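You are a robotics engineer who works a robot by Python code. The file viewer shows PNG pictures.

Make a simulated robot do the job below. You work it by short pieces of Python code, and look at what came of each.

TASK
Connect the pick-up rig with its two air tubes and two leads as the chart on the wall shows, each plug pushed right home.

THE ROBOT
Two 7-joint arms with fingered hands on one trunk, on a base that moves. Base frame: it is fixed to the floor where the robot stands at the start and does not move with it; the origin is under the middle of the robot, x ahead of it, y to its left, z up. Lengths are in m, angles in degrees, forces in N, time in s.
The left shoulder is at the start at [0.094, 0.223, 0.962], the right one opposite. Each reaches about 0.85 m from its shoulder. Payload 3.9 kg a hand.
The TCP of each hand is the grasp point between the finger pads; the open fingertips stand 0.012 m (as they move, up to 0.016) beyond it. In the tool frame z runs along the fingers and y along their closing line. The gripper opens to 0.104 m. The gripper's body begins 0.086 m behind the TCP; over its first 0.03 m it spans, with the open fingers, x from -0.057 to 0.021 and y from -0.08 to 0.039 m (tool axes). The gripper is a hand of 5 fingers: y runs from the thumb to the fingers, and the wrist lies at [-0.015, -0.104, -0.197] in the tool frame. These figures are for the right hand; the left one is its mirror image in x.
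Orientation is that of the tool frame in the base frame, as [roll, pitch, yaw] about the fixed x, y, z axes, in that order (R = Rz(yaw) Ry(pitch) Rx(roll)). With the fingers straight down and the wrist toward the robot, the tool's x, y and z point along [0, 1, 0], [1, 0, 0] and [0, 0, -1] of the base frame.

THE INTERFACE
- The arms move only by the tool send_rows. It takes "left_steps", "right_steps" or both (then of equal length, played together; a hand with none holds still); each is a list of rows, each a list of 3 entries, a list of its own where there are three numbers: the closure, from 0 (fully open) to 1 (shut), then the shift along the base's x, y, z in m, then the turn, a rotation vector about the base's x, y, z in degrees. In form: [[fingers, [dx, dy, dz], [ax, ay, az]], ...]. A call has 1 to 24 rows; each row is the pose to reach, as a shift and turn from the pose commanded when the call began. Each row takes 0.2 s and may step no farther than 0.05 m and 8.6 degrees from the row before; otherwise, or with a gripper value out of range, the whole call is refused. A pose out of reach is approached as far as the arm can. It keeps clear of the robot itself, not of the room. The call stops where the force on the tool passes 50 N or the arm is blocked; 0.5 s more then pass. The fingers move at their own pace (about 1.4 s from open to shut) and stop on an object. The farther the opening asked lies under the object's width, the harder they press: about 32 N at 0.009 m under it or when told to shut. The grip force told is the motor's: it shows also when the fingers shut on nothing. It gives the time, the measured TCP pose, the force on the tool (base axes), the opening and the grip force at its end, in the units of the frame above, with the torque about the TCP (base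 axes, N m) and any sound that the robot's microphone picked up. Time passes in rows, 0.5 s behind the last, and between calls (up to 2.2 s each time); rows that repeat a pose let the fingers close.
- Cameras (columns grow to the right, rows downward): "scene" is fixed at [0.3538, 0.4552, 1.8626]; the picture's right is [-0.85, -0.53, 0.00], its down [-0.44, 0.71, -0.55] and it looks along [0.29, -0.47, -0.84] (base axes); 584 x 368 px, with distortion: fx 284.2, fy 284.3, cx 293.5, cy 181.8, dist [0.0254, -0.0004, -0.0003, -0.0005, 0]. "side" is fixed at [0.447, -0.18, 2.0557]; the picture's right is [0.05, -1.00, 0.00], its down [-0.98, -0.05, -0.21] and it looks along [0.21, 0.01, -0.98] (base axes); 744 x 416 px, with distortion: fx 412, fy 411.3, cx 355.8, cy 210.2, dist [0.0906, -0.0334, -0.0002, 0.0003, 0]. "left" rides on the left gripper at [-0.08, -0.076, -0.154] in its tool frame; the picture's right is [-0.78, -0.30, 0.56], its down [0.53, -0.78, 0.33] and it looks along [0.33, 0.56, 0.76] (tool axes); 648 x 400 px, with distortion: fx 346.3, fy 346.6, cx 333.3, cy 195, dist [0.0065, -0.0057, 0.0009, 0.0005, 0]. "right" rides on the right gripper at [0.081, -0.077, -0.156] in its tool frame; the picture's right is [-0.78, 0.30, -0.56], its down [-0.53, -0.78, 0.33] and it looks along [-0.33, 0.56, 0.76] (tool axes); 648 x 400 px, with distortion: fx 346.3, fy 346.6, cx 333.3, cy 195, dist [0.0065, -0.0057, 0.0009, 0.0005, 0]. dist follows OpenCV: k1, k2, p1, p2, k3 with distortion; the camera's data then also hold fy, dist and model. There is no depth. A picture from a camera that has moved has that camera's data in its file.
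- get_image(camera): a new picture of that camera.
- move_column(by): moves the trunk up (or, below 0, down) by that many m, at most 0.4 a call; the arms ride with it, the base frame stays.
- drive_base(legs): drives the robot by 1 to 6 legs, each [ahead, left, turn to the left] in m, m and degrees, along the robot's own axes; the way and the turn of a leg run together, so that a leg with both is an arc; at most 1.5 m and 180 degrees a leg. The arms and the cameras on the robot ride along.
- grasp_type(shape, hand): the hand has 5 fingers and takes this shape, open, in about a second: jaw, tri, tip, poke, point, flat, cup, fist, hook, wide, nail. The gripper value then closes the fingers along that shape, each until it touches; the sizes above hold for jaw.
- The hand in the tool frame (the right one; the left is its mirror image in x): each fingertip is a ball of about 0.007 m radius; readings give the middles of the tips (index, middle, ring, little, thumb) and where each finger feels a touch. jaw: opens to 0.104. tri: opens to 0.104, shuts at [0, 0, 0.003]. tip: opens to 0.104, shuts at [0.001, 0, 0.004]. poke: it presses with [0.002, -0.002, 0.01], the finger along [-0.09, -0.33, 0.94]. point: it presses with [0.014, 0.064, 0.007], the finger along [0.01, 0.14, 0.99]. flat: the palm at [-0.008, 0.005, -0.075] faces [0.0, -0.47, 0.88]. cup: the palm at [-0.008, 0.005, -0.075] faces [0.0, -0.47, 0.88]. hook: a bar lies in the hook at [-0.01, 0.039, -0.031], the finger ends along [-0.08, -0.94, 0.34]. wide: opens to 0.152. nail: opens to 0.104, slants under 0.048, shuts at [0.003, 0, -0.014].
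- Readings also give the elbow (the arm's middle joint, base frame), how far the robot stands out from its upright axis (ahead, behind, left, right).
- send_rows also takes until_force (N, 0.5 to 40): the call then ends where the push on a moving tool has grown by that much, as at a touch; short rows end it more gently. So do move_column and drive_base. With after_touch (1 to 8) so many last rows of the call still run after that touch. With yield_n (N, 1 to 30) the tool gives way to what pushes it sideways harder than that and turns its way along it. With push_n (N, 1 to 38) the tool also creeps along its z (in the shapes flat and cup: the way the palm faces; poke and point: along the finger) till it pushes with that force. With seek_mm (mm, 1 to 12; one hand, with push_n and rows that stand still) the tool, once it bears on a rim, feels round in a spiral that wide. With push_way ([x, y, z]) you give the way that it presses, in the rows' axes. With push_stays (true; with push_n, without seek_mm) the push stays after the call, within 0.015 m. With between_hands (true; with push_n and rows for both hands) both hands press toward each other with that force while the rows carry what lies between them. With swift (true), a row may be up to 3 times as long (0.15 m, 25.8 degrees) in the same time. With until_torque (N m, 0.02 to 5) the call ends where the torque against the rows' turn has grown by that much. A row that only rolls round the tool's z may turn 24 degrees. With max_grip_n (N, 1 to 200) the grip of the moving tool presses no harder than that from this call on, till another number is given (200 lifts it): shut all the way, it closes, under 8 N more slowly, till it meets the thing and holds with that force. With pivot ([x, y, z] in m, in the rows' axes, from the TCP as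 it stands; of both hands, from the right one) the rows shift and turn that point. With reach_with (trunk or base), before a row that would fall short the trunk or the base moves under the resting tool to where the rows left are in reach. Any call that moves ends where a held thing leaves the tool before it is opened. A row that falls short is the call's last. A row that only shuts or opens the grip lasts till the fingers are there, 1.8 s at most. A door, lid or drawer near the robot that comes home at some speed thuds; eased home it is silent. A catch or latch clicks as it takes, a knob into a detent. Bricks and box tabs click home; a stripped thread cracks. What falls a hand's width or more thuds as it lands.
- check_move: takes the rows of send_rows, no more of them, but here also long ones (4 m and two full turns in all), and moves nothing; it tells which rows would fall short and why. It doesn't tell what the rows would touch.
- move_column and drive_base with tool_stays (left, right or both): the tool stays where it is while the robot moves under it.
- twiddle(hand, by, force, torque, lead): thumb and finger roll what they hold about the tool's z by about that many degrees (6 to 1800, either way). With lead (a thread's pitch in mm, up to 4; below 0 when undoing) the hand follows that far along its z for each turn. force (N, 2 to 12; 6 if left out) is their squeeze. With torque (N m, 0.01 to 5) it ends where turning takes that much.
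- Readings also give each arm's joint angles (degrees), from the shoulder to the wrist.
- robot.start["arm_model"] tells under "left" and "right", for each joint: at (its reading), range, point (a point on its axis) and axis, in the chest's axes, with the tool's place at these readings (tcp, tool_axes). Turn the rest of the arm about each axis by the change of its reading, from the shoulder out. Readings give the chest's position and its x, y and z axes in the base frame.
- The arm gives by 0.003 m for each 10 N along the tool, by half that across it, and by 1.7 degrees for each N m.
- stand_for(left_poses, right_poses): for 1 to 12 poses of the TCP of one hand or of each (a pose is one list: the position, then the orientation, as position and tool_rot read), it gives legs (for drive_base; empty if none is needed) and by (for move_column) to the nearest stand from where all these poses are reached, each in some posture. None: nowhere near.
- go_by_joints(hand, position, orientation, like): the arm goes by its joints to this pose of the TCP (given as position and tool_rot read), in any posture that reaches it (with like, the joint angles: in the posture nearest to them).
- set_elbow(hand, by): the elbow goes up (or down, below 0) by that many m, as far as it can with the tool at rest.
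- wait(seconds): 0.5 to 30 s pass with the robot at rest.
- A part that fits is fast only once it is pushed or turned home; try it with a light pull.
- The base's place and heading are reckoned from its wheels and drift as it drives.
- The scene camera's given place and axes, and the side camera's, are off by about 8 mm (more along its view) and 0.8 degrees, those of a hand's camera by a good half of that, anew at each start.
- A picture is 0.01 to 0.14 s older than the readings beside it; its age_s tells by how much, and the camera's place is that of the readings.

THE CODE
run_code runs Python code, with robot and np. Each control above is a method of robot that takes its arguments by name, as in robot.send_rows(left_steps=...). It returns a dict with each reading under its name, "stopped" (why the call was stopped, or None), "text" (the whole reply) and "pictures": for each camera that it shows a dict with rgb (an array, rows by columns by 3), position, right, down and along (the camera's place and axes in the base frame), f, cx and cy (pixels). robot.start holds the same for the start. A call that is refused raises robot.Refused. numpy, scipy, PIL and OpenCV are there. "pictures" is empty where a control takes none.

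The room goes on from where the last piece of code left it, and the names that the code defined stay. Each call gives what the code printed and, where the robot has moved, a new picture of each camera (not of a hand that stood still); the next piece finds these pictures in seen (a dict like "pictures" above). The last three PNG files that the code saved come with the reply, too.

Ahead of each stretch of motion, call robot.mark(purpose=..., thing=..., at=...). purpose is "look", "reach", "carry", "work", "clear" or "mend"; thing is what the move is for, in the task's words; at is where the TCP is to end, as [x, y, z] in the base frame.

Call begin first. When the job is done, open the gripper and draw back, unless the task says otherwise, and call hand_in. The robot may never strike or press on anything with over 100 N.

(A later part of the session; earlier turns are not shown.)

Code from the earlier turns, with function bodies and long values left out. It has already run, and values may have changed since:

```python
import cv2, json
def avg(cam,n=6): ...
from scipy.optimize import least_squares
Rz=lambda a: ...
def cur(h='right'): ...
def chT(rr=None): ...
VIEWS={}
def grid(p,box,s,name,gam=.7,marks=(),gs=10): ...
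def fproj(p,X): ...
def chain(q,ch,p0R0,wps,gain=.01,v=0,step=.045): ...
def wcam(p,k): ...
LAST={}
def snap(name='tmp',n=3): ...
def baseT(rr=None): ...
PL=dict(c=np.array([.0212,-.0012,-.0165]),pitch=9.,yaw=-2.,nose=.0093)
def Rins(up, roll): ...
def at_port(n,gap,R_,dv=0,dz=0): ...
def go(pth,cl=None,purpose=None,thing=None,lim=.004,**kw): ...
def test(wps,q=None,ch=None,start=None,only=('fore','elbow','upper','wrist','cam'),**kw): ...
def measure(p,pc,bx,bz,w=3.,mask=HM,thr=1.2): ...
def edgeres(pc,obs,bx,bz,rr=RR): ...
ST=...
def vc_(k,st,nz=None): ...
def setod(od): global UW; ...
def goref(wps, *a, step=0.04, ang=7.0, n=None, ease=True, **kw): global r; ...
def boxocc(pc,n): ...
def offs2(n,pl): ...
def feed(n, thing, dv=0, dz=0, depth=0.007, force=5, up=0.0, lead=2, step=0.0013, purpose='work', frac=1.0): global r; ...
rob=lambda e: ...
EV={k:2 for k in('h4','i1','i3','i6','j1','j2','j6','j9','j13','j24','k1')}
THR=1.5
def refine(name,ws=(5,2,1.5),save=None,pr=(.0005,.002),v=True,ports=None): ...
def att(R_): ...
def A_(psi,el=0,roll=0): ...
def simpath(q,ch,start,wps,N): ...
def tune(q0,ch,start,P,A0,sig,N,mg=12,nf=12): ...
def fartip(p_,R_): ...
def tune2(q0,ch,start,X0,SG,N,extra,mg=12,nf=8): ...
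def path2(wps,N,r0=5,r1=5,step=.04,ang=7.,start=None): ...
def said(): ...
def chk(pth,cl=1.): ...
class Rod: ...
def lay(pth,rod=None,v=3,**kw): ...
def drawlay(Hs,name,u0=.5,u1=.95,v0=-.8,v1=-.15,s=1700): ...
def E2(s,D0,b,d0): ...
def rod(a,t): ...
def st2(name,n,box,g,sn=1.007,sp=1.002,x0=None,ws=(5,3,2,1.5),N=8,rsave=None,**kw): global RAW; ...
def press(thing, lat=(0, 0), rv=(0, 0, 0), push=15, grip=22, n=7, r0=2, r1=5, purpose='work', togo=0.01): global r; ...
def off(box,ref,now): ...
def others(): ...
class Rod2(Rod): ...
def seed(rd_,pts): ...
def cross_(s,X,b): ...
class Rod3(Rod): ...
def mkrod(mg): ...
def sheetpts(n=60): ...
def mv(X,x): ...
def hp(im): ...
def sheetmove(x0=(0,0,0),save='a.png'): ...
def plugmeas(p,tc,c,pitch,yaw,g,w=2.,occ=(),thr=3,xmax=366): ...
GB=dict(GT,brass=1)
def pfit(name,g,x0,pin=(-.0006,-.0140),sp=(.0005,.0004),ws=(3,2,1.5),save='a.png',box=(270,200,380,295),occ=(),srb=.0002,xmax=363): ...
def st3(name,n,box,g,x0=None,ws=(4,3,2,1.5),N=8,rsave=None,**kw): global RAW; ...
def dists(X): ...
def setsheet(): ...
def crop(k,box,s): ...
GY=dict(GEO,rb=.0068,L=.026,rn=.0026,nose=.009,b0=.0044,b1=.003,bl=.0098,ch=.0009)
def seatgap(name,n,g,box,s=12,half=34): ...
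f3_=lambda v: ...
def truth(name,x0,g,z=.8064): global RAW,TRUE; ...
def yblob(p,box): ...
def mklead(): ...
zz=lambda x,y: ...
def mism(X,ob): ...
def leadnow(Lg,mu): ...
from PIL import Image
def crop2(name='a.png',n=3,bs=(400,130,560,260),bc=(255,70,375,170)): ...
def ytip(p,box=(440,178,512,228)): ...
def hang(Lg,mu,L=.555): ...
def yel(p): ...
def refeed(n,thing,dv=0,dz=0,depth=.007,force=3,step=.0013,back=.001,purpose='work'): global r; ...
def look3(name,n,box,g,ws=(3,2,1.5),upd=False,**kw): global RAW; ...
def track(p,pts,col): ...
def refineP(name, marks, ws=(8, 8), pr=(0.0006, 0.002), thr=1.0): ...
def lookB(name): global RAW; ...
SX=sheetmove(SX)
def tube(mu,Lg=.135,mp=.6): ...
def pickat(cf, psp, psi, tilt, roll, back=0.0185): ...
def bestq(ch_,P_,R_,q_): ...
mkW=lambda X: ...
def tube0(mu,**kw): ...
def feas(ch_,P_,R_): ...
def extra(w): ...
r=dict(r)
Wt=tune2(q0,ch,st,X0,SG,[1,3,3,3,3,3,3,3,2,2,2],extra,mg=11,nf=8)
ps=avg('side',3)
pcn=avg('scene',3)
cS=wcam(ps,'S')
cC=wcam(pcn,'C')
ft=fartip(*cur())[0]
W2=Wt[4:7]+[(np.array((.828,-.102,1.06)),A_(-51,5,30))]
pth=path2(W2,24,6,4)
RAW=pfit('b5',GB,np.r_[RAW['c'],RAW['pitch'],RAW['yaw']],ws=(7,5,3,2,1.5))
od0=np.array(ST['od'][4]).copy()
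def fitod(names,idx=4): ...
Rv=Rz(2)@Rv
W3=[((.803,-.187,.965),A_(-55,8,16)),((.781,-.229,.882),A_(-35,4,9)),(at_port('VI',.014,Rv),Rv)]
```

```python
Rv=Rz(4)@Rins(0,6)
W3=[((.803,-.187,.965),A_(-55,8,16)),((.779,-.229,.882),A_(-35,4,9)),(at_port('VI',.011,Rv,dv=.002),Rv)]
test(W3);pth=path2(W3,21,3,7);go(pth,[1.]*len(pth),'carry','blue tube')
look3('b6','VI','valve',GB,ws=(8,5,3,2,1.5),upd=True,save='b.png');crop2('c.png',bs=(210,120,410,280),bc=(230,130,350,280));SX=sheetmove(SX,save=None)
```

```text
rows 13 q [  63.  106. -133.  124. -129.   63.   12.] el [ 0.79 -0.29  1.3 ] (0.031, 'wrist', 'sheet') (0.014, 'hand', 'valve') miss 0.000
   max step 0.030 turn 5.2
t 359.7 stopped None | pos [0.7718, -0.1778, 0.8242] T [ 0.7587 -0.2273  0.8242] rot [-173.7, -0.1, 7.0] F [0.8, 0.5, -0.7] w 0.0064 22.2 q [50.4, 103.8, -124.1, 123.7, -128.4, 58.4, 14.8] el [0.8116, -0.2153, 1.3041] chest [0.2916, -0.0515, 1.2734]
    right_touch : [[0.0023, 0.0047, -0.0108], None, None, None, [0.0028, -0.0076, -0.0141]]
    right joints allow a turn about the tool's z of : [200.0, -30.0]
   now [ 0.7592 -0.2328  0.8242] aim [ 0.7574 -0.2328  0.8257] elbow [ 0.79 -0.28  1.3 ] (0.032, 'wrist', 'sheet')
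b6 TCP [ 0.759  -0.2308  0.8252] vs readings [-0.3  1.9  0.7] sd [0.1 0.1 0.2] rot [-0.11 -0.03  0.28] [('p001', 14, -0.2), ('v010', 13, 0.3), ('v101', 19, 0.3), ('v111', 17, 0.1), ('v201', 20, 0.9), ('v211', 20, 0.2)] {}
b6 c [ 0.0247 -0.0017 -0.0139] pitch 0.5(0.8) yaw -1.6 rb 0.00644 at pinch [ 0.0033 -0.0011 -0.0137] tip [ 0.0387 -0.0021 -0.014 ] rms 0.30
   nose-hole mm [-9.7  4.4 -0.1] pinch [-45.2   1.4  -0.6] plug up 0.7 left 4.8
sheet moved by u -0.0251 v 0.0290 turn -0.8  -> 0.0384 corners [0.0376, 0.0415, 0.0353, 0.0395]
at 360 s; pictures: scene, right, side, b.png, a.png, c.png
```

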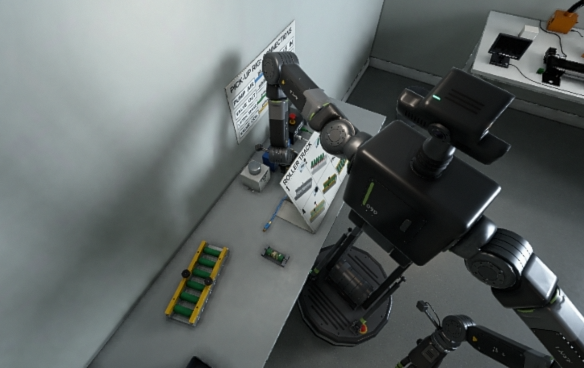

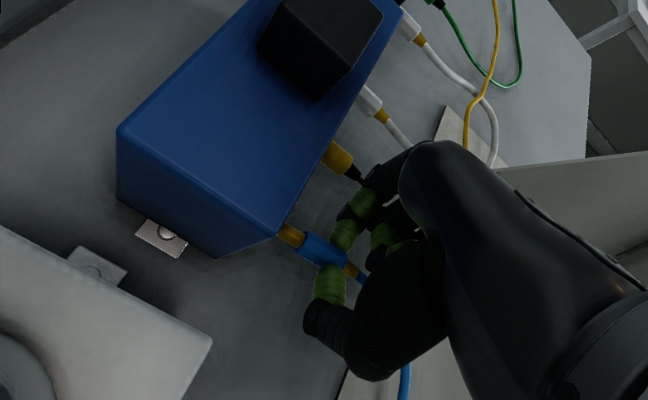

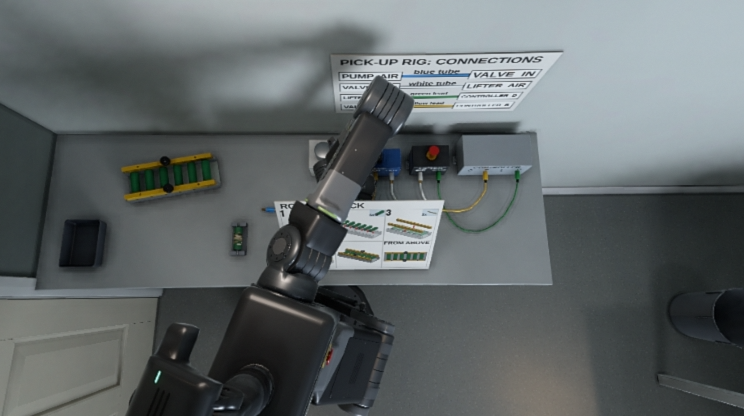

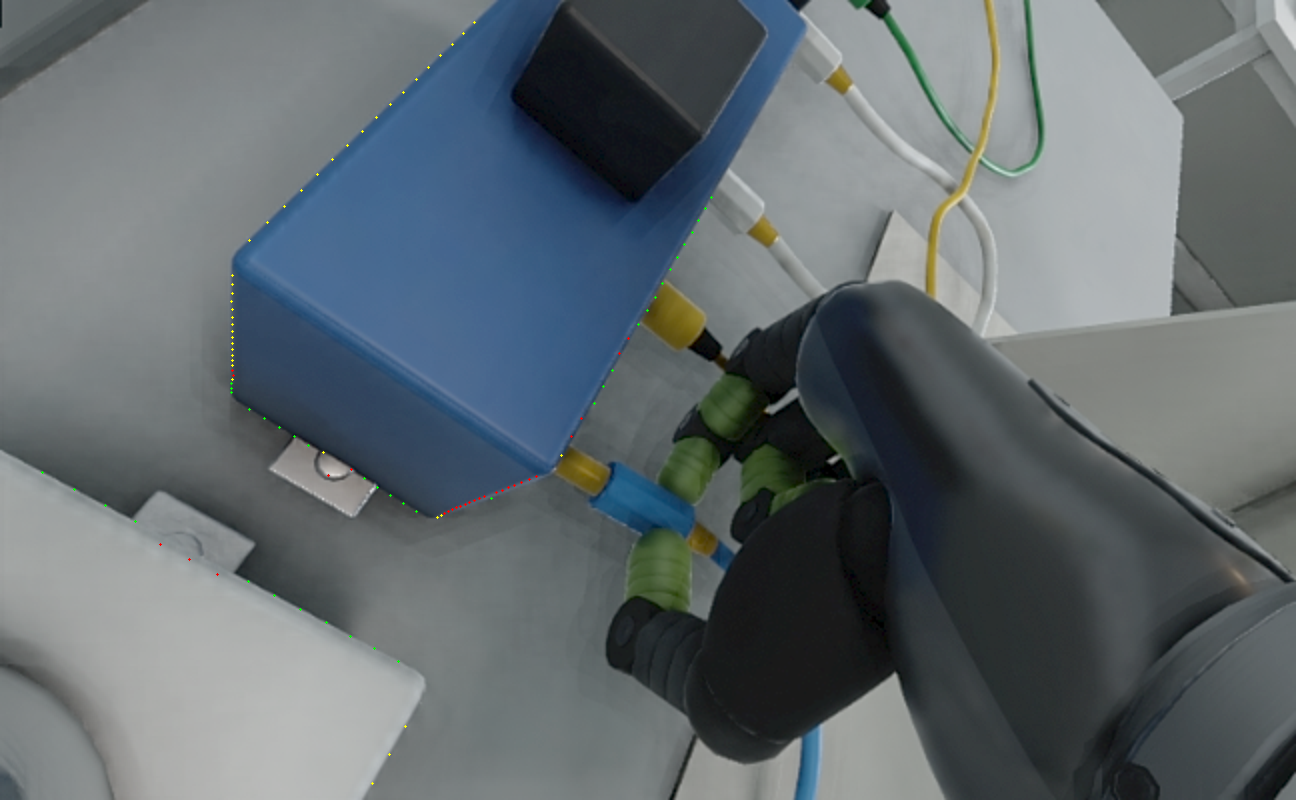

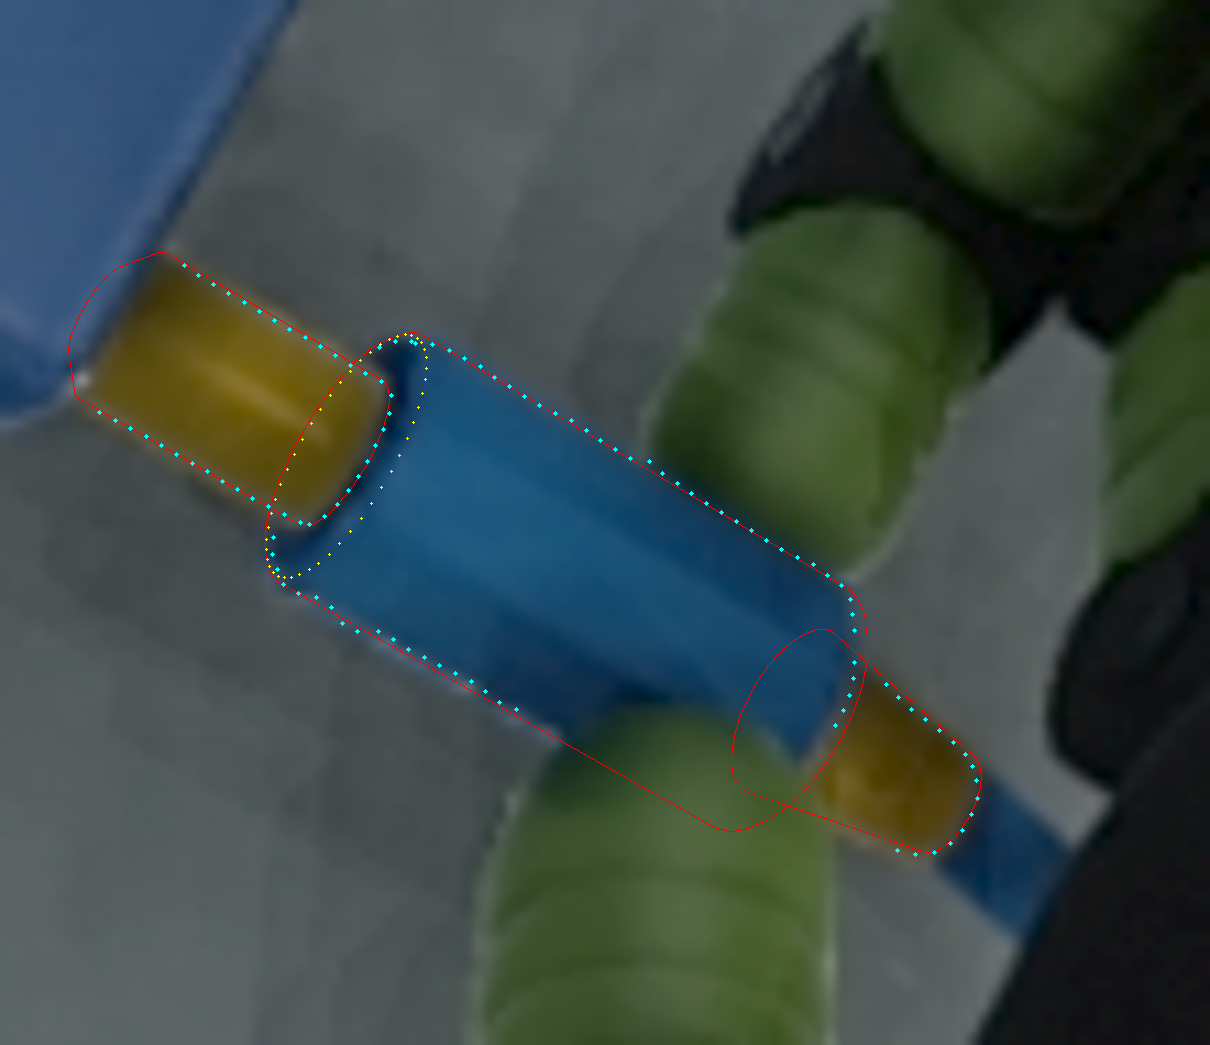

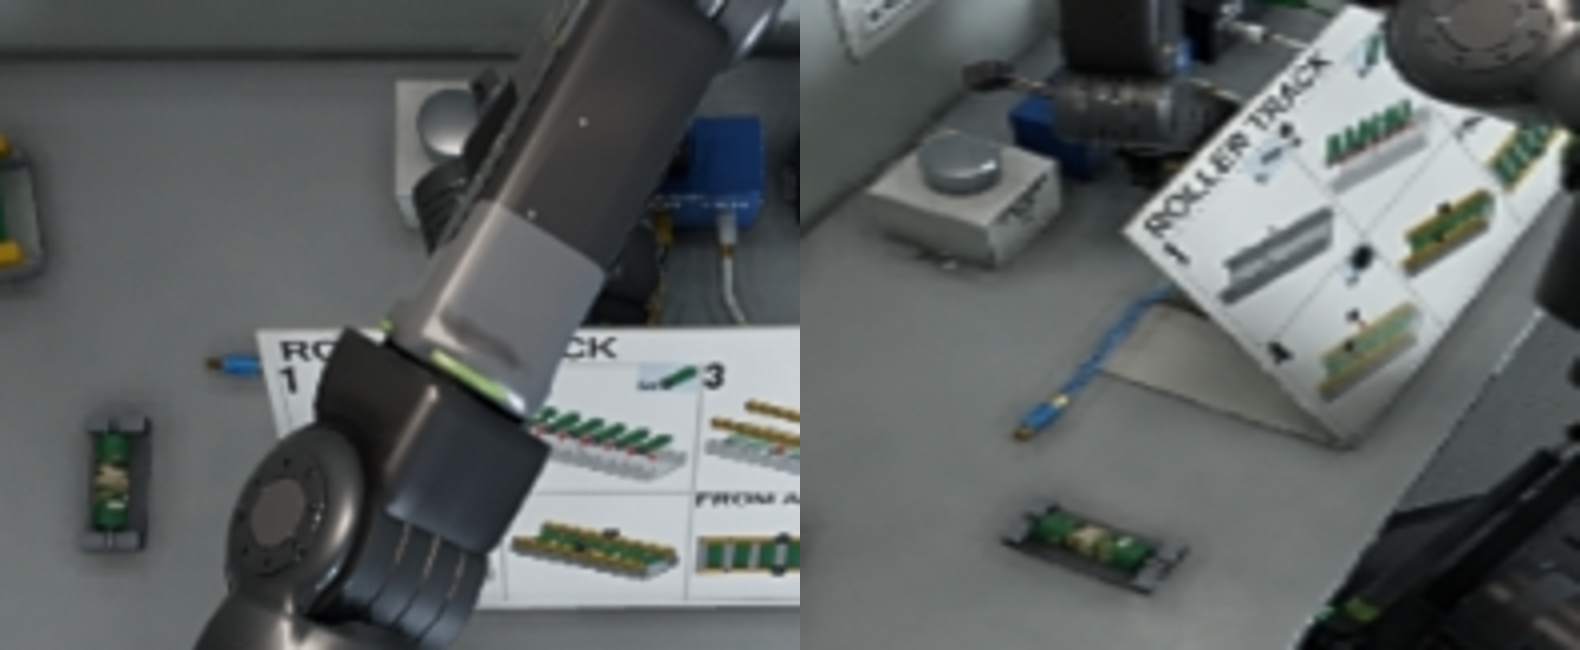

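```python
fitod(['b1','b5','b6']);refine('b6',ws=(8,6));offs2('VI',PL);seatgap('b6','VC',GY,'valve');seatgap('b6','VO',GB,'valve')
Rv=Rins(0,6);goref([(at_port('VI',.005,Rv),Rv)],[1.]*3,'carry','blue tube',n=3)
look3('b7','VI','valve',GB,upd=False);seatgap('b7','VC',GY,'valve');seatgap('b7','VO',GB,'valve');
```

```text
od [-0.0004 -0.0047 -0.0042] base [ 0.297 -0.043 70.056] [[ 0.3 -0.1 -0.  -0.1 -0.3 -1.2]
 [ 0.1 -0.9 -0.3 -2.2 -0.2  0.5]
 [-0.4  1.   0.6 -1.1 -0.1  2.6]]
b6 TCP [ 0.759  -0.2307  0.8251] vs readings [-0.2  1.   0.7] sd [0.1 0.1 0.2] rot [-0.08 -0.02  0.19] [('p001', 14, -0.1), ('v010', 13, 0.4), ('v101', 19, 0.2), ('v111', 17, 0.1), ('v201', 20, 0.9), ('v211', 20, 0.2)] {}
   nose-hole mm [-9.7  4.4 -0.1] pinch [-45.2   1.4  -0.6] plug up 0.7 left 4.8
b6 VC front stands 0.3 mm off the face, side 0.0 mm, yaw 0.2
b6 VO front stands 0.1 mm off the face, side -0.2 mm, yaw -1.4
t 360.7 stopped None | pos [0.7763, -0.1792, 0.8258] T [ 0.7631 -0.229   0.8258] rot [-174.1, 0.9, 2.7] F [0.3, -0.4, -0.5] w 0.0064 21.5 q [50.7, 104.2, -122.8, 121.6, -122.4, 58.0, 12.9] el [0.8113, -0.216, 1.3059] chest [0.2917, -0.0515, 1.2734]
    right_touch : [[0.0019, 0.0054, -0.0108], None, None, None, [0.0032, -0.0082, -0.0141]]
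    right joints allow a turn about the tool's z of : [190.0, -40.0]
   now [ 0.7634 -0.2335  0.8258] aim [ 0.7634 -0.232   0.8258] elbow [ 0.79 -0.28  1.31] (0.045, 'wrist', 'sheet')
b7 TCP [ 0.7637 -0.2334  0.8255] vs readings [-0.2  0.2 -0.3] sd [0.1 0.1 0.2] rot [-0.09 -0.    0.01] [('p000', 19, 0.0), ('p200', 18, -5.0), ('v010', 12, 0.2), ('v101', 12, 0.1), ('v111', 20, -0.0), ('v201', 20, -0.1), ('v211', 20, 0.1)] {}
b7 c [ 0.0246 -0.0016 -0.014 ] pitch 0.8(0.9) yaw -1.3 rb 0.00635 at pinch [ 0.0033 -0.0011 -0.0137] tip [ 0.0386 -0.0019 -0.0143] rms 0.32
   nose-hole mm [-4.7 -1.4 -0.2] pinch [-40.4  -1.4  -0.3] plug up 0.1 left -0.0
   nose-hole mm [-4.7 -1.2 -0.5] pinch [-40.4  -1.4  -0.3] plug up -0.3 left 0.3
b7 VC front stands -0.2 mm off the face, side 1.9 mm, yaw 2.0
b7 VO front stands 0.0 mm off the face, side 0.3 mm, yaw -0.7
at 361 s; pictures: scene, right, side, a.png
```

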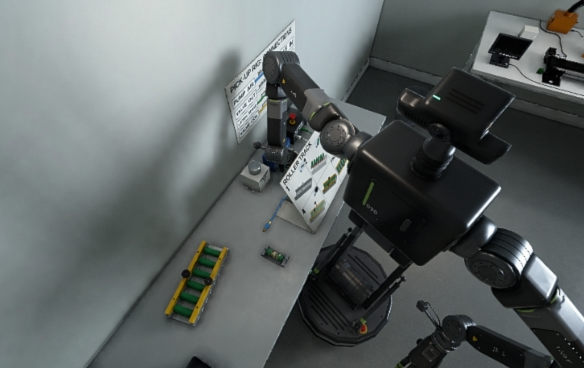

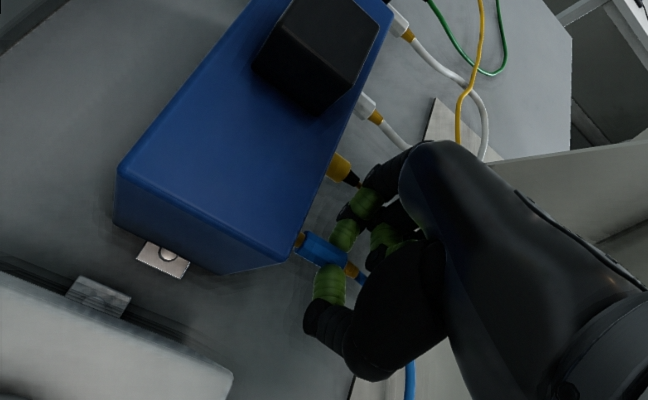

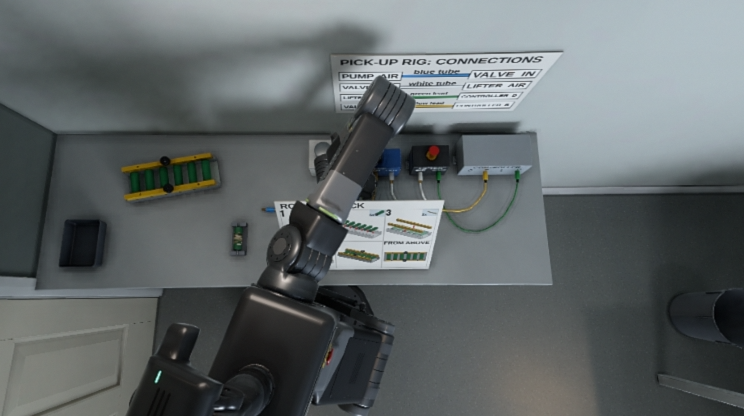

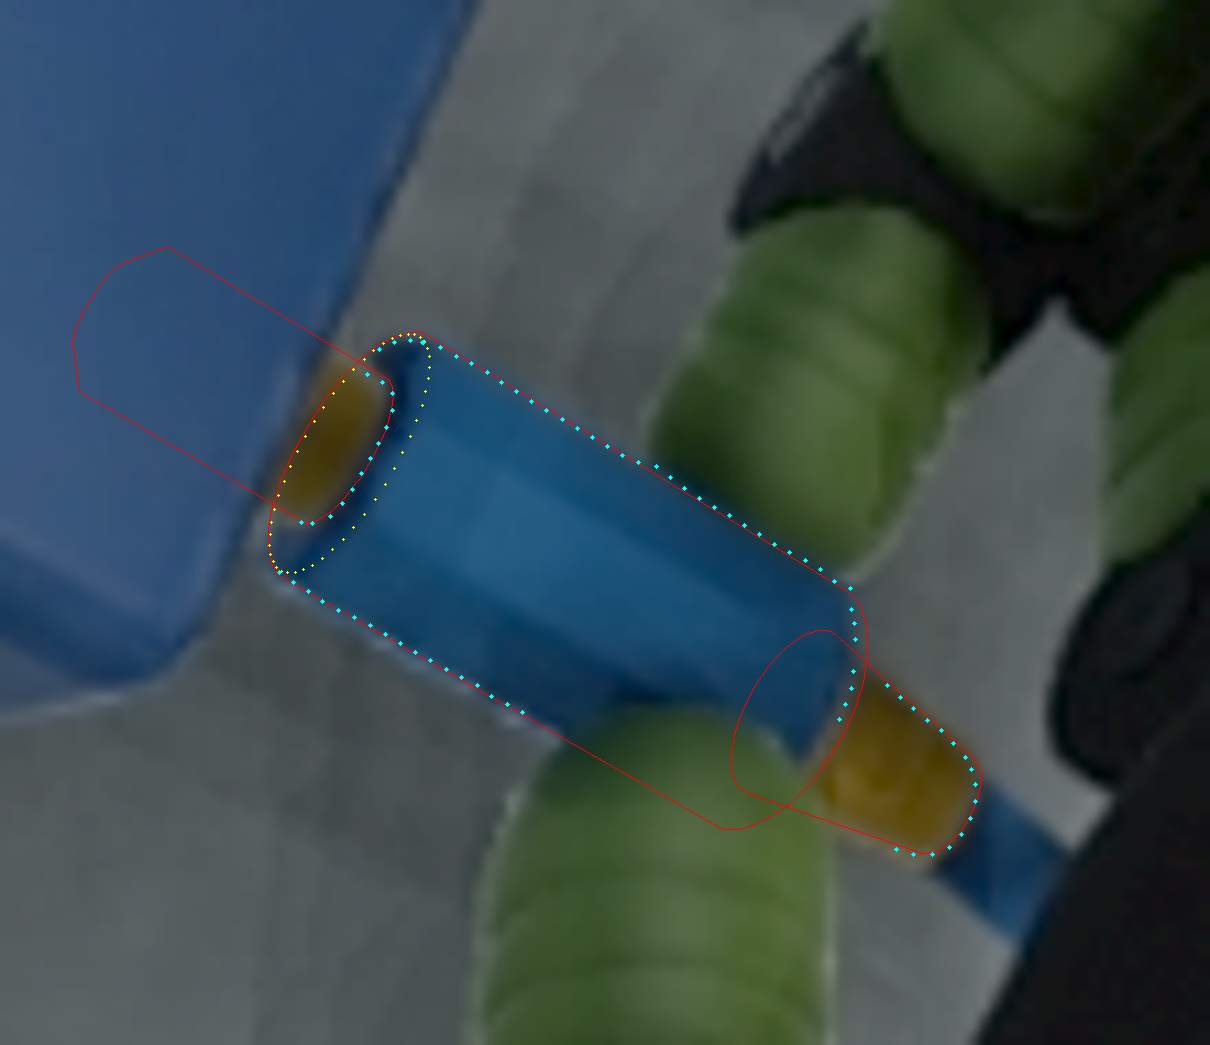

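```python
feed('VI','blue tube',dv=-.0002,dz=.0003,depth=.010,force=3,lead=2,step=.0015)
look3('b8','VI','valve',GB,upd=False)
```

```text
rows 2 q [  50.  104. -120.  119. -120.   58.   10.] el [ 0.79 -0.28  1.31] (0.052, 'wrist', 'sheet') (0.009, 'hand', 'valve') miss 0.000
t 362.5 stopped stopped in row 7 (right hand): the force on the tool changed by as much as was asked; the commanded pose now lies on the row's line, as far along as the tool got | pos [0.7844, -0.1772, 0.827] T [ 0.7713 -0.2275  0.827 ] rot [-174.0, 0.5, 2.1] F [-2.5, -0.5, -1.0] w 0.0064 22.1 q [50.7, 104.4, -122.0, 120.9, -121.5, 58.2, 12.3] el [0.8108, -0.2178, 1.3068] chest [0.2915, -0.0516, 1.2734]
    right_touch : [[0.002, 0.0052, -0.0124], None, None, None, [0.0023, -0.0087, -0.0142]]
    right joints allow a turn about the tool's z of : [200.0, -40.0]
    stopped in row 7 (right hand) : the force on the tool changed by as much as was asked; the commanded pose now lies on the row's line, as far along as the tool got
   rows 10 F table [-2.5 -0.3 -1. ] []
b8 TCP [ 0.7702 -0.232   0.8266] vs readings [-1.1  0.2 -0.3] sd [0.1 0.1 0.2] rot [-0.08 -0.04  0.03] [('p000', 18, 0.2), ('p200', 20, -5.7), ('v010', 12, 0.3), ('v101', 10, 0.0), ('v111', 22, -0.2), ('v201', 20, 0.2), ('v211', 20, 1.2)] {}
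b8 c [ 0.0246 -0.0008 -0.012 ] pitch -4.9(2.2) yaw 1.0 rb 0.00638 at pinch [ 0.0033 -0.0012 -0.0138] tip [ 0.0385 -0.0006 -0.0108] rms 0.30
   nose-hole mm [ 1.5 -1.3 -2.4] pinch [-33.9   0.1   0.9] plug up -5.4 left -2.3
   nose-hole mm [ 1.7 -0.1  0.9] pinch [-34.    0.    0.8] plug up 0.2 left -0.3
at 363 s; pictures: scene, right, side, a.png
```

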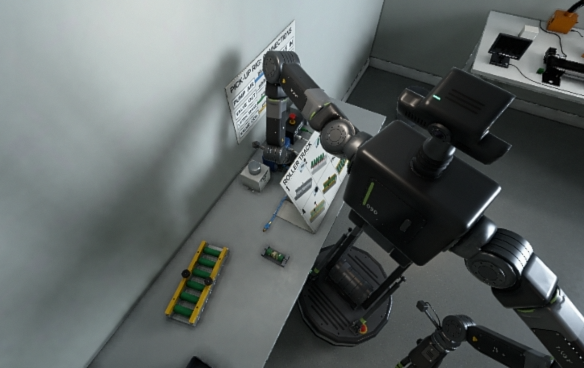

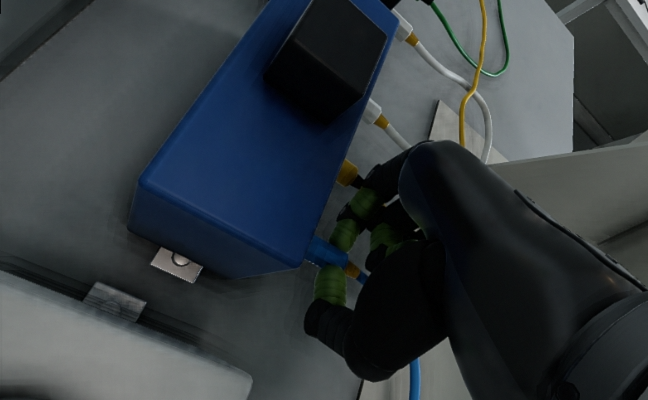

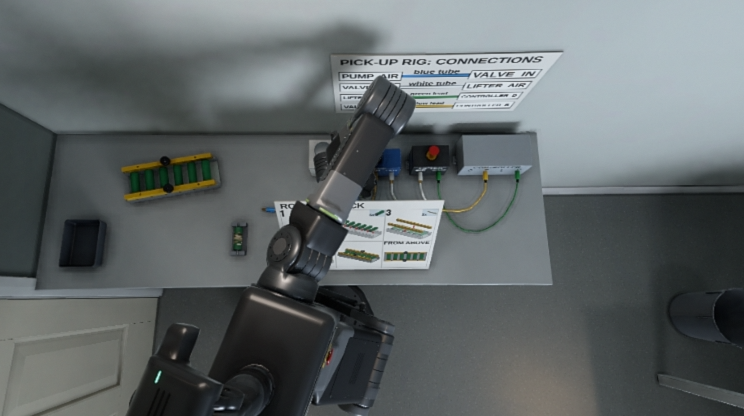

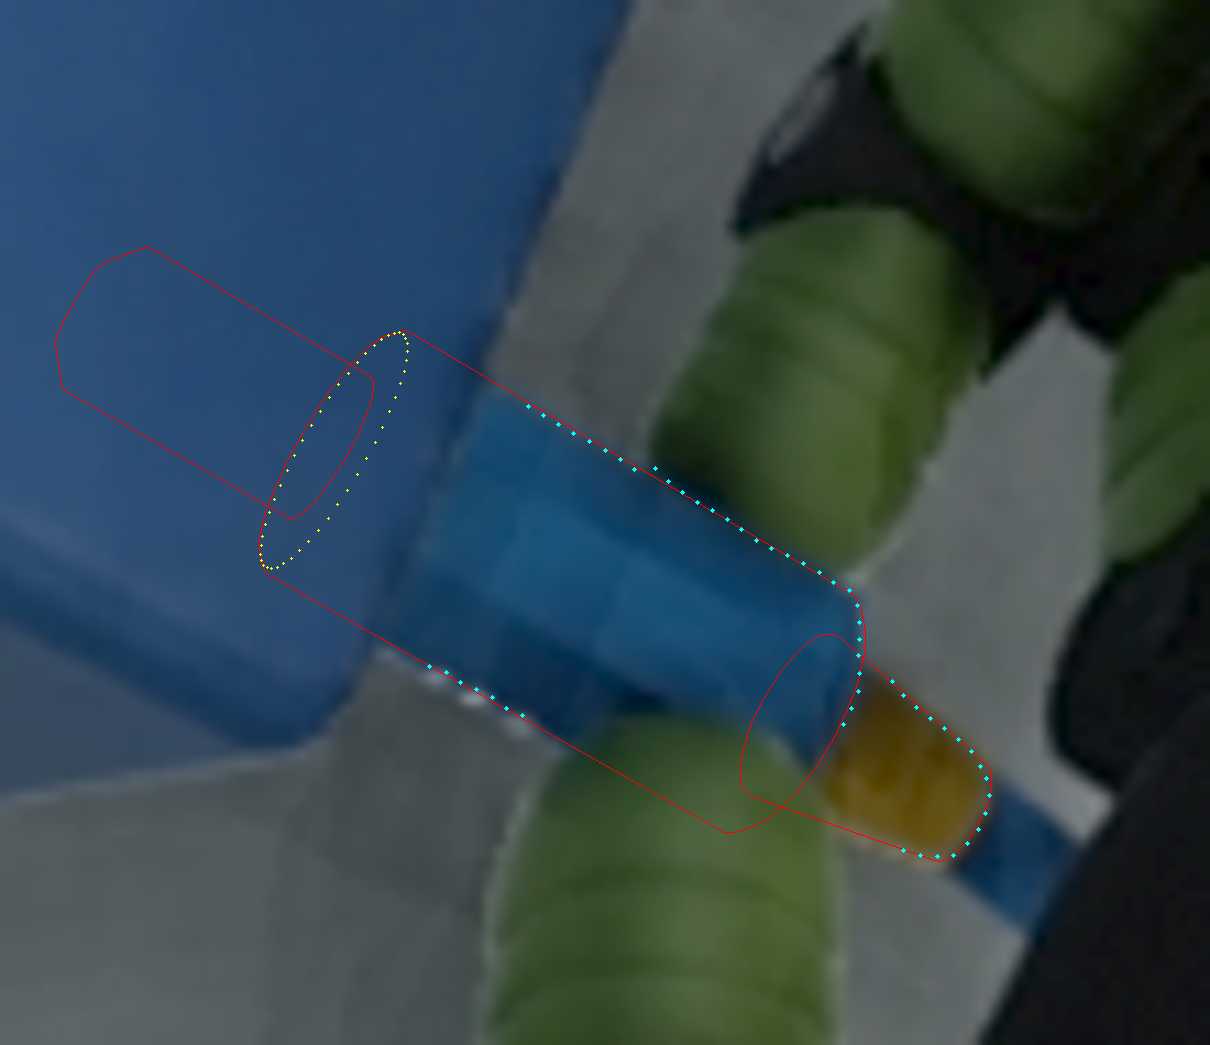

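```python
press('blue tube',lat=(0,-.0008),push=6,grip=24,n=4,togo=.003)
look3('b9','VI','valve',GB,upd=False)
```

```text
end clearance (0.015, 'hand', 'valve') [-2, 0, 6]
t 363.5 stopped None | pos [0.7827, -0.1772, 0.8256] T [ 0.7696 -0.2274  0.8256] rot [-174.0, 0.5, 2.1] F [-5.0, -1.0, 0.1] w 0.0066 23.3 q [50.7, 104.1, -122.0, 120.5, -121.2, 58.0, 12.2] el [0.8107, -0.2143, 1.3056] chest [0.2911, -0.0527, 1.2722]
    left_mean force : [0.45, 0.07, -0.15]
    right_mean force : [-5.17, -0.74, 0.27]
    right_touch : [[0.002, 0.0051, -0.0123], None, None, None, [0.0024, -0.0078, -0.0144]]
    right joints allow a turn about the tool's z of : [200.0, -40.0]
   F table [-5.1 -0.7  0.1] moved [-1.7  0.1 -1.4]
    []
b9 TCP [ 0.7701 -0.2319  0.8254] vs readings [-0.2  0.4 -0.2] sd [0.1 0.1 0.2] rot [-0.09 -0.01  0.05] [('p000', 19, 0.1), ('p200', 20, -5.4), ('v010', 12, 0.3), ('v101', 10, 0.1), ('v111', 22, -0.1), ('v201', 20, -0.1), ('v211', 20, 1.0)] {}
b9 c [ 0.0245 -0.0007 -0.0123] pitch -4.1(2.0) yaw 1.0 rb 0.00643 at pinch [ 0.0033 -0.0011 -0.0138] tip [ 0.0385 -0.0005 -0.0113] rms 0.27
   nose-hole mm [ 1.4 -1.4 -3.2] pinch [-34.    0.1  -0.3] plug up -4.7 left -2.4
   nose-hole mm [ 1.6 -0.1 -0.3] pinch [-34.1   0.1  -0.4] plug up 0.1 left -0.2
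at 364 s; pictures: scene, side, a.png
```

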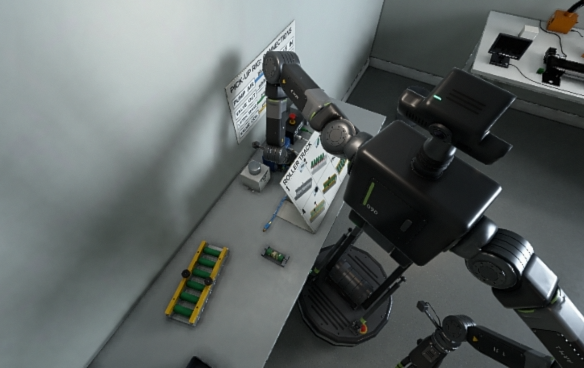

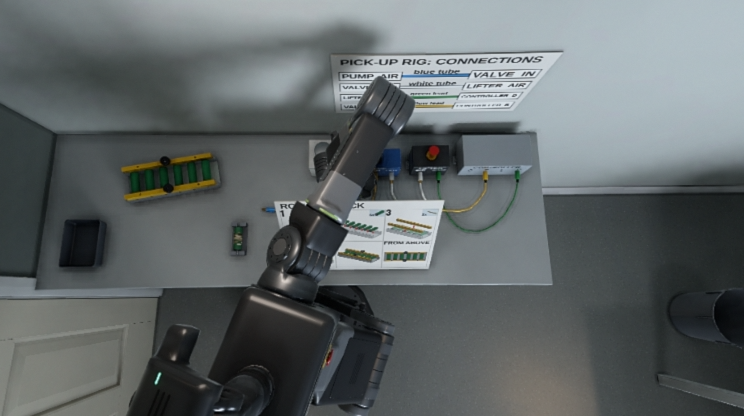

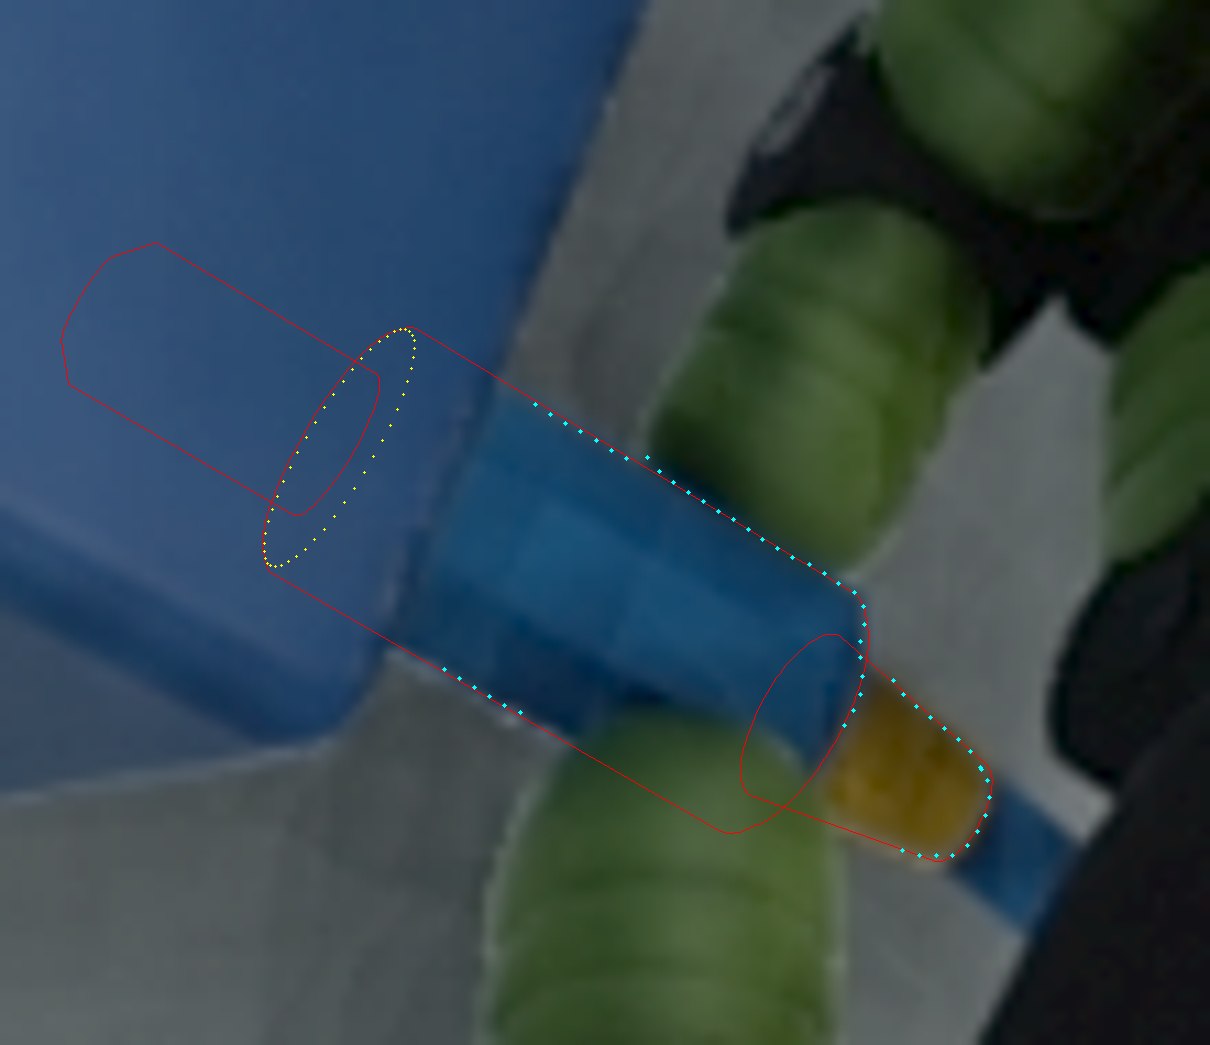

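```python
oc=[boxocc(VIEWS['b9']['pc'],'valve')]
for k in('b3','b5','b6','b7','b8','b9'):pfit(k,GB,np.r_[.0245,-.001,-.013,-2,0],pin=(-.001,-.0138),occ=oc,ws=(3,2,1.5),save=None)
for k in('b6','b7','b8','b9'):
    for n,bx in(('VO','valve'),('LA','lifter')):
        try:seatgap(k,n,GB,bx)
        except Exception as e:print(k,n,'no')
for k in('w10','w11','w19','w20'):
    p=VIEWS[k];LAST['ref']=p['ref'];print(att(p['ref'][1]),p['r']['right_force']);o=pfit(k,GB,np.r_[.023,-.001,-.014,2,-5 if k<'w15' else 0],occ=[boxocc(p['pc'],'valve' if k<'w15' else 'lifter')],ws=(8,5,3,2,1.5),save=None);offs2('VO' if k<'w15' else 'LA',o)
LAST['ref']=VIEWS['b9']['ref']
ims=[(255*(VIEWS[k]['rgb'][215:300,270:375]/255.)**.6).astype(np.uint8) for k in('b7','b9')]
Image.fromarray(np.hstack([cv2.resize(i,None,fx=8,fy=8,interpolation=cv2.INTER_CUBIC) for i in ims])).save('a.png')
g_=[cv2.resize(i.mean(2),None,fx=11,fy=11,interpolation=cv2.INTER_CUBIC).astype(np.uint8) for i in ims];Image.fromarray(np.dstack([g_[0],g_[1],g_[1]])).save('b.png')
```

```text
b3 c [ 0.0238 -0.0005 -0.0128] pitch -3.5(1.7) yaw -0.6 rb 0.00667 at pinch [ 0.0033 -0.0003 -0.014 ] tip [ 0.0378 -0.0007 -0.0119] rms 0.24
b5 c [ 0.0253 -0.0004 -0.0124] pitch -3.4(2.1) yaw 1.9 rb 0.00650 at pinch [ 0.0033 -0.0012 -0.0137] tip [ 0.0393  0.     -0.0116] rms 0.22
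b6 c [ 0.0251 -0.0006 -0.0124] pitch -3.5(2.1) yaw 1.4 rb 0.00645 at pinch [ 0.0033 -0.0011 -0.0137] tip [ 0.0391 -0.0002 -0.0115] rms 0.24
b7 c [ 0.0251 -0.0005 -0.0122] pitch -3.9(2.2) yaw 1.6 rb 0.00646 at pinch [ 0.0033 -0.0011 -0.0137] tip [ 0.0391 -0.0001 -0.0113] rms 0.26
b8 c [ 0.0246 -0.0008 -0.0119] pitch -4.9(2.1) yaw 1.0 rb 0.00639 at pinch [ 0.0033 -0.0012 -0.0137] tip [ 0.0385 -0.0006 -0.0107] rms 0.26
b9 c [ 0.0245 -0.0007 -0.0122] pitch -4.2(2.0) yaw 1.1 rb 0.00644 at pinch [ 0.0033 -0.0011 -0.0137] tip [ 0.0384 -0.0005 -0.0112] rms 0.25
b6 VO front stands 0.1 mm off the face, side -0.2 mm, yaw -1.4
b6 LA front stands 0.4 mm off the face, side -0.3 mm, yaw 0.7
b7 VO front stands 0.0 mm off the face, side 0.3 mm, yaw -0.7
b7 LA front stands 0.3 mm off the face, side 0.3 mm, yaw 0.6
b8 VO front stands 0.0 mm off the face, side 0.0 mm, yaw -1.1
b8 LA front stands 0.6 mm off the face, side 0.4 mm, yaw 0.9
b9 VO front stands 0.0 mm off the face, side 0.3 mm, yaw -0.9
b9 LA front stands 0.5 mm off the face, side 0.3 mm, yaw 0.3
[-12, -3, 8] [0.7, -0.4, -0.1]
w10 c [ 0.0245 -0.0049 -0.0161] pitch 5.8(0.7) yaw -10.8 rb 0.00659 at pinch [ 0.0033 -0.0008 -0.0139] tip [ 0.0382 -0.0075 -0.0175] rms 0.23
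   nose-hole mm [-9.2 -2.6 -1.9] pinch [-44.6  -1.4  -4.3] plug up 3.9 left -1.8
[-10, -3, 8] [-2.2, 1.1, 0.0]
w11 c [ 0.0243 -0.0052 -0.0161] pitch 5.7(1.6) yaw -11.6 rb 0.00658 at pinch [ 0.0033 -0.0009 -0.0139] tip [ 0.0379 -0.008  -0.0175] rms 0.17
   nose-hole mm [4.2 0.5 0.7] pinch [-31.   -0.2  -1.8] plug up 4.2 left 1.1
[3, 1, 5] [-0.6, 0.3, 0.4]
w19 c [ 0.0237 -0.001  -0.0141] pitch 0.6(0.9) yaw -1.4 rb 0.00659 at pinch [ 0.0033 -0.0005 -0.0139] tip [ 0.0377 -0.0014 -0.0143] rms 0.22
   nose-hole mm [-7.2  2.   0.6] pinch [-41.7  -0.5  -0.3] plug up 1.5 left 4.3
[0, 0, 5] [0.2, -0.9, 0.0]
w20 c [ 0.0235 -0.0013 -0.0148] pitch 2.2(1.5) yaw -2.3 rb 0.00662 at pinch [ 0.0033 -0.0005 -0.014 ] tip [ 0.0374 -0.0018 -0.0153] rms 0.13
   nose-hole mm [4.4 0.6 1.4] pinch [-30.   -0.7   0.2] plug up 1.9 left 2.2
at 364 s; pictures: a.png, b.png
```

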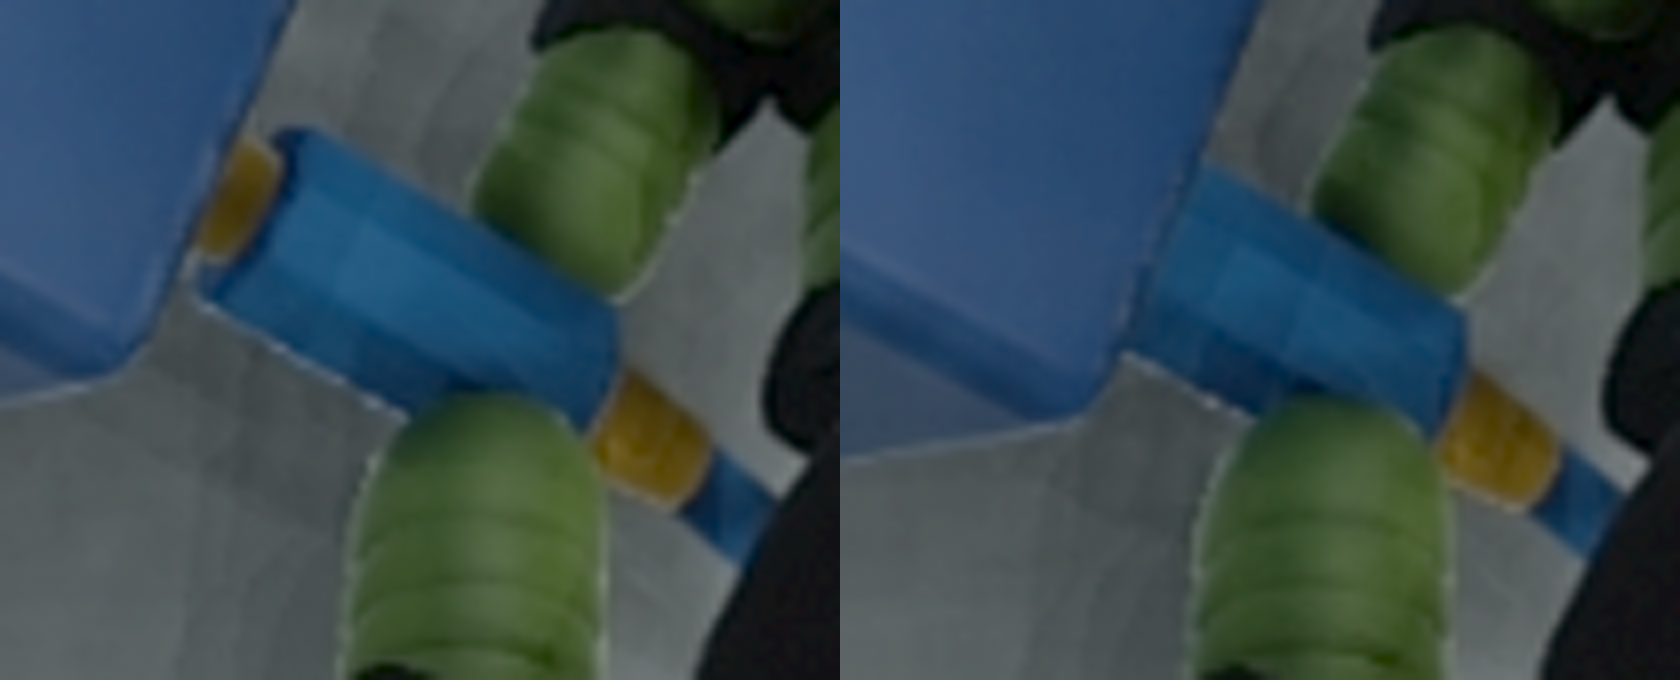

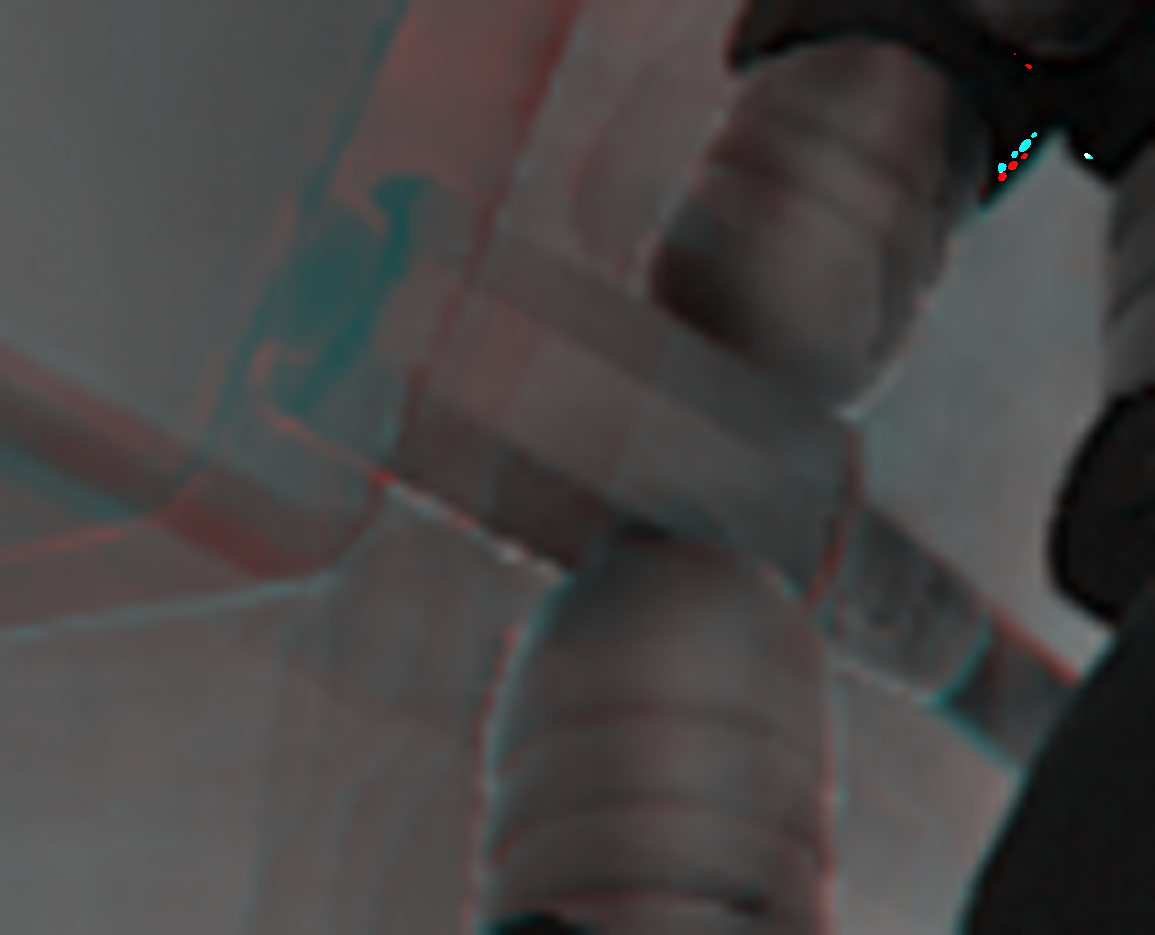

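```python
PL.update(c=np.array([.0248,-.0011,-.0128]),pitch=-2.4,yaw=0.);LAST['ref']=VIEWS['b9']['ref'];offs2('VI',PL)
Rv=Rins(0,6);goref([(at_port('VI',.0008,Rv),Rv)],[1.]*3,'work','blue tube',n=3)
look3('b10','VI','valve',GB,upd=False)
```

```text
nose-hole mm [ 1.7 -0.9 -2.2] pinch [-34.    0.1  -0.4] plug up -2.9 left -1.6
t 364.4 stopped None | pos [0.7847, -0.1776, 0.8251] T [ 0.7716 -0.2279  0.8251] rot [-173.7, -2.5, 3.7] F [-3.2, -0.5, -0.1] w 0.007 24.1 q [50.3, 103.6, -123.3, 122.3, -127.5, 58.3, 17.7] el [0.8121, -0.2155, 1.3056] chest [0.2916, -0.0506, 1.2724]
    right_touch : [[0.0025, 0.0051, -0.0128], None, None, None, [0.0017, -0.0079, -0.0145]]
    right joints allow a turn about the tool's z of : [190.0, -30.0]
   now [ 0.7719 -0.2325  0.8251] aim [ 0.7682 -0.232   0.8256] elbow [ 0.8  -0.27  1.3 ] (0.041, 'wrist', 'sheet')
b10 TCP [ 0.7709 -0.2318  0.8245] vs readings [-0.8  0.7 -0.2] sd [0.1 0.1 0.2] rot [-0.05  0.02  0.08] [('p000', 21, -0.0), ('p200', 20, -3.9), ('v010', 13, 0.5), ('v101', 12, 0.1), ('v111', 20, 0.0), ('v201', 20, 0.9), ('v211', 18, 0.5)] {}
b10 c [ 0.0244 -0.0004 -0.0115] pitch -6.2(2.2) yaw 2.2 rb 0.00640 at pinch [ 0.0033 -0.0012 -0.0138] tip [ 0.0383  0.0001 -0.01  ] rms 0.30
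   nose-hole mm [ 1.4 -0.7 -3.4] pinch [-33.9   0.3  -1. ] plug up -3.9 left -1.7
   nose-hole mm [ 1.8  0.2 -1.1] pinch [-34.    0.2  -1.1] plug up 0.1 left 0.1
at 364 s; pictures: scene, right, side, a.png
```

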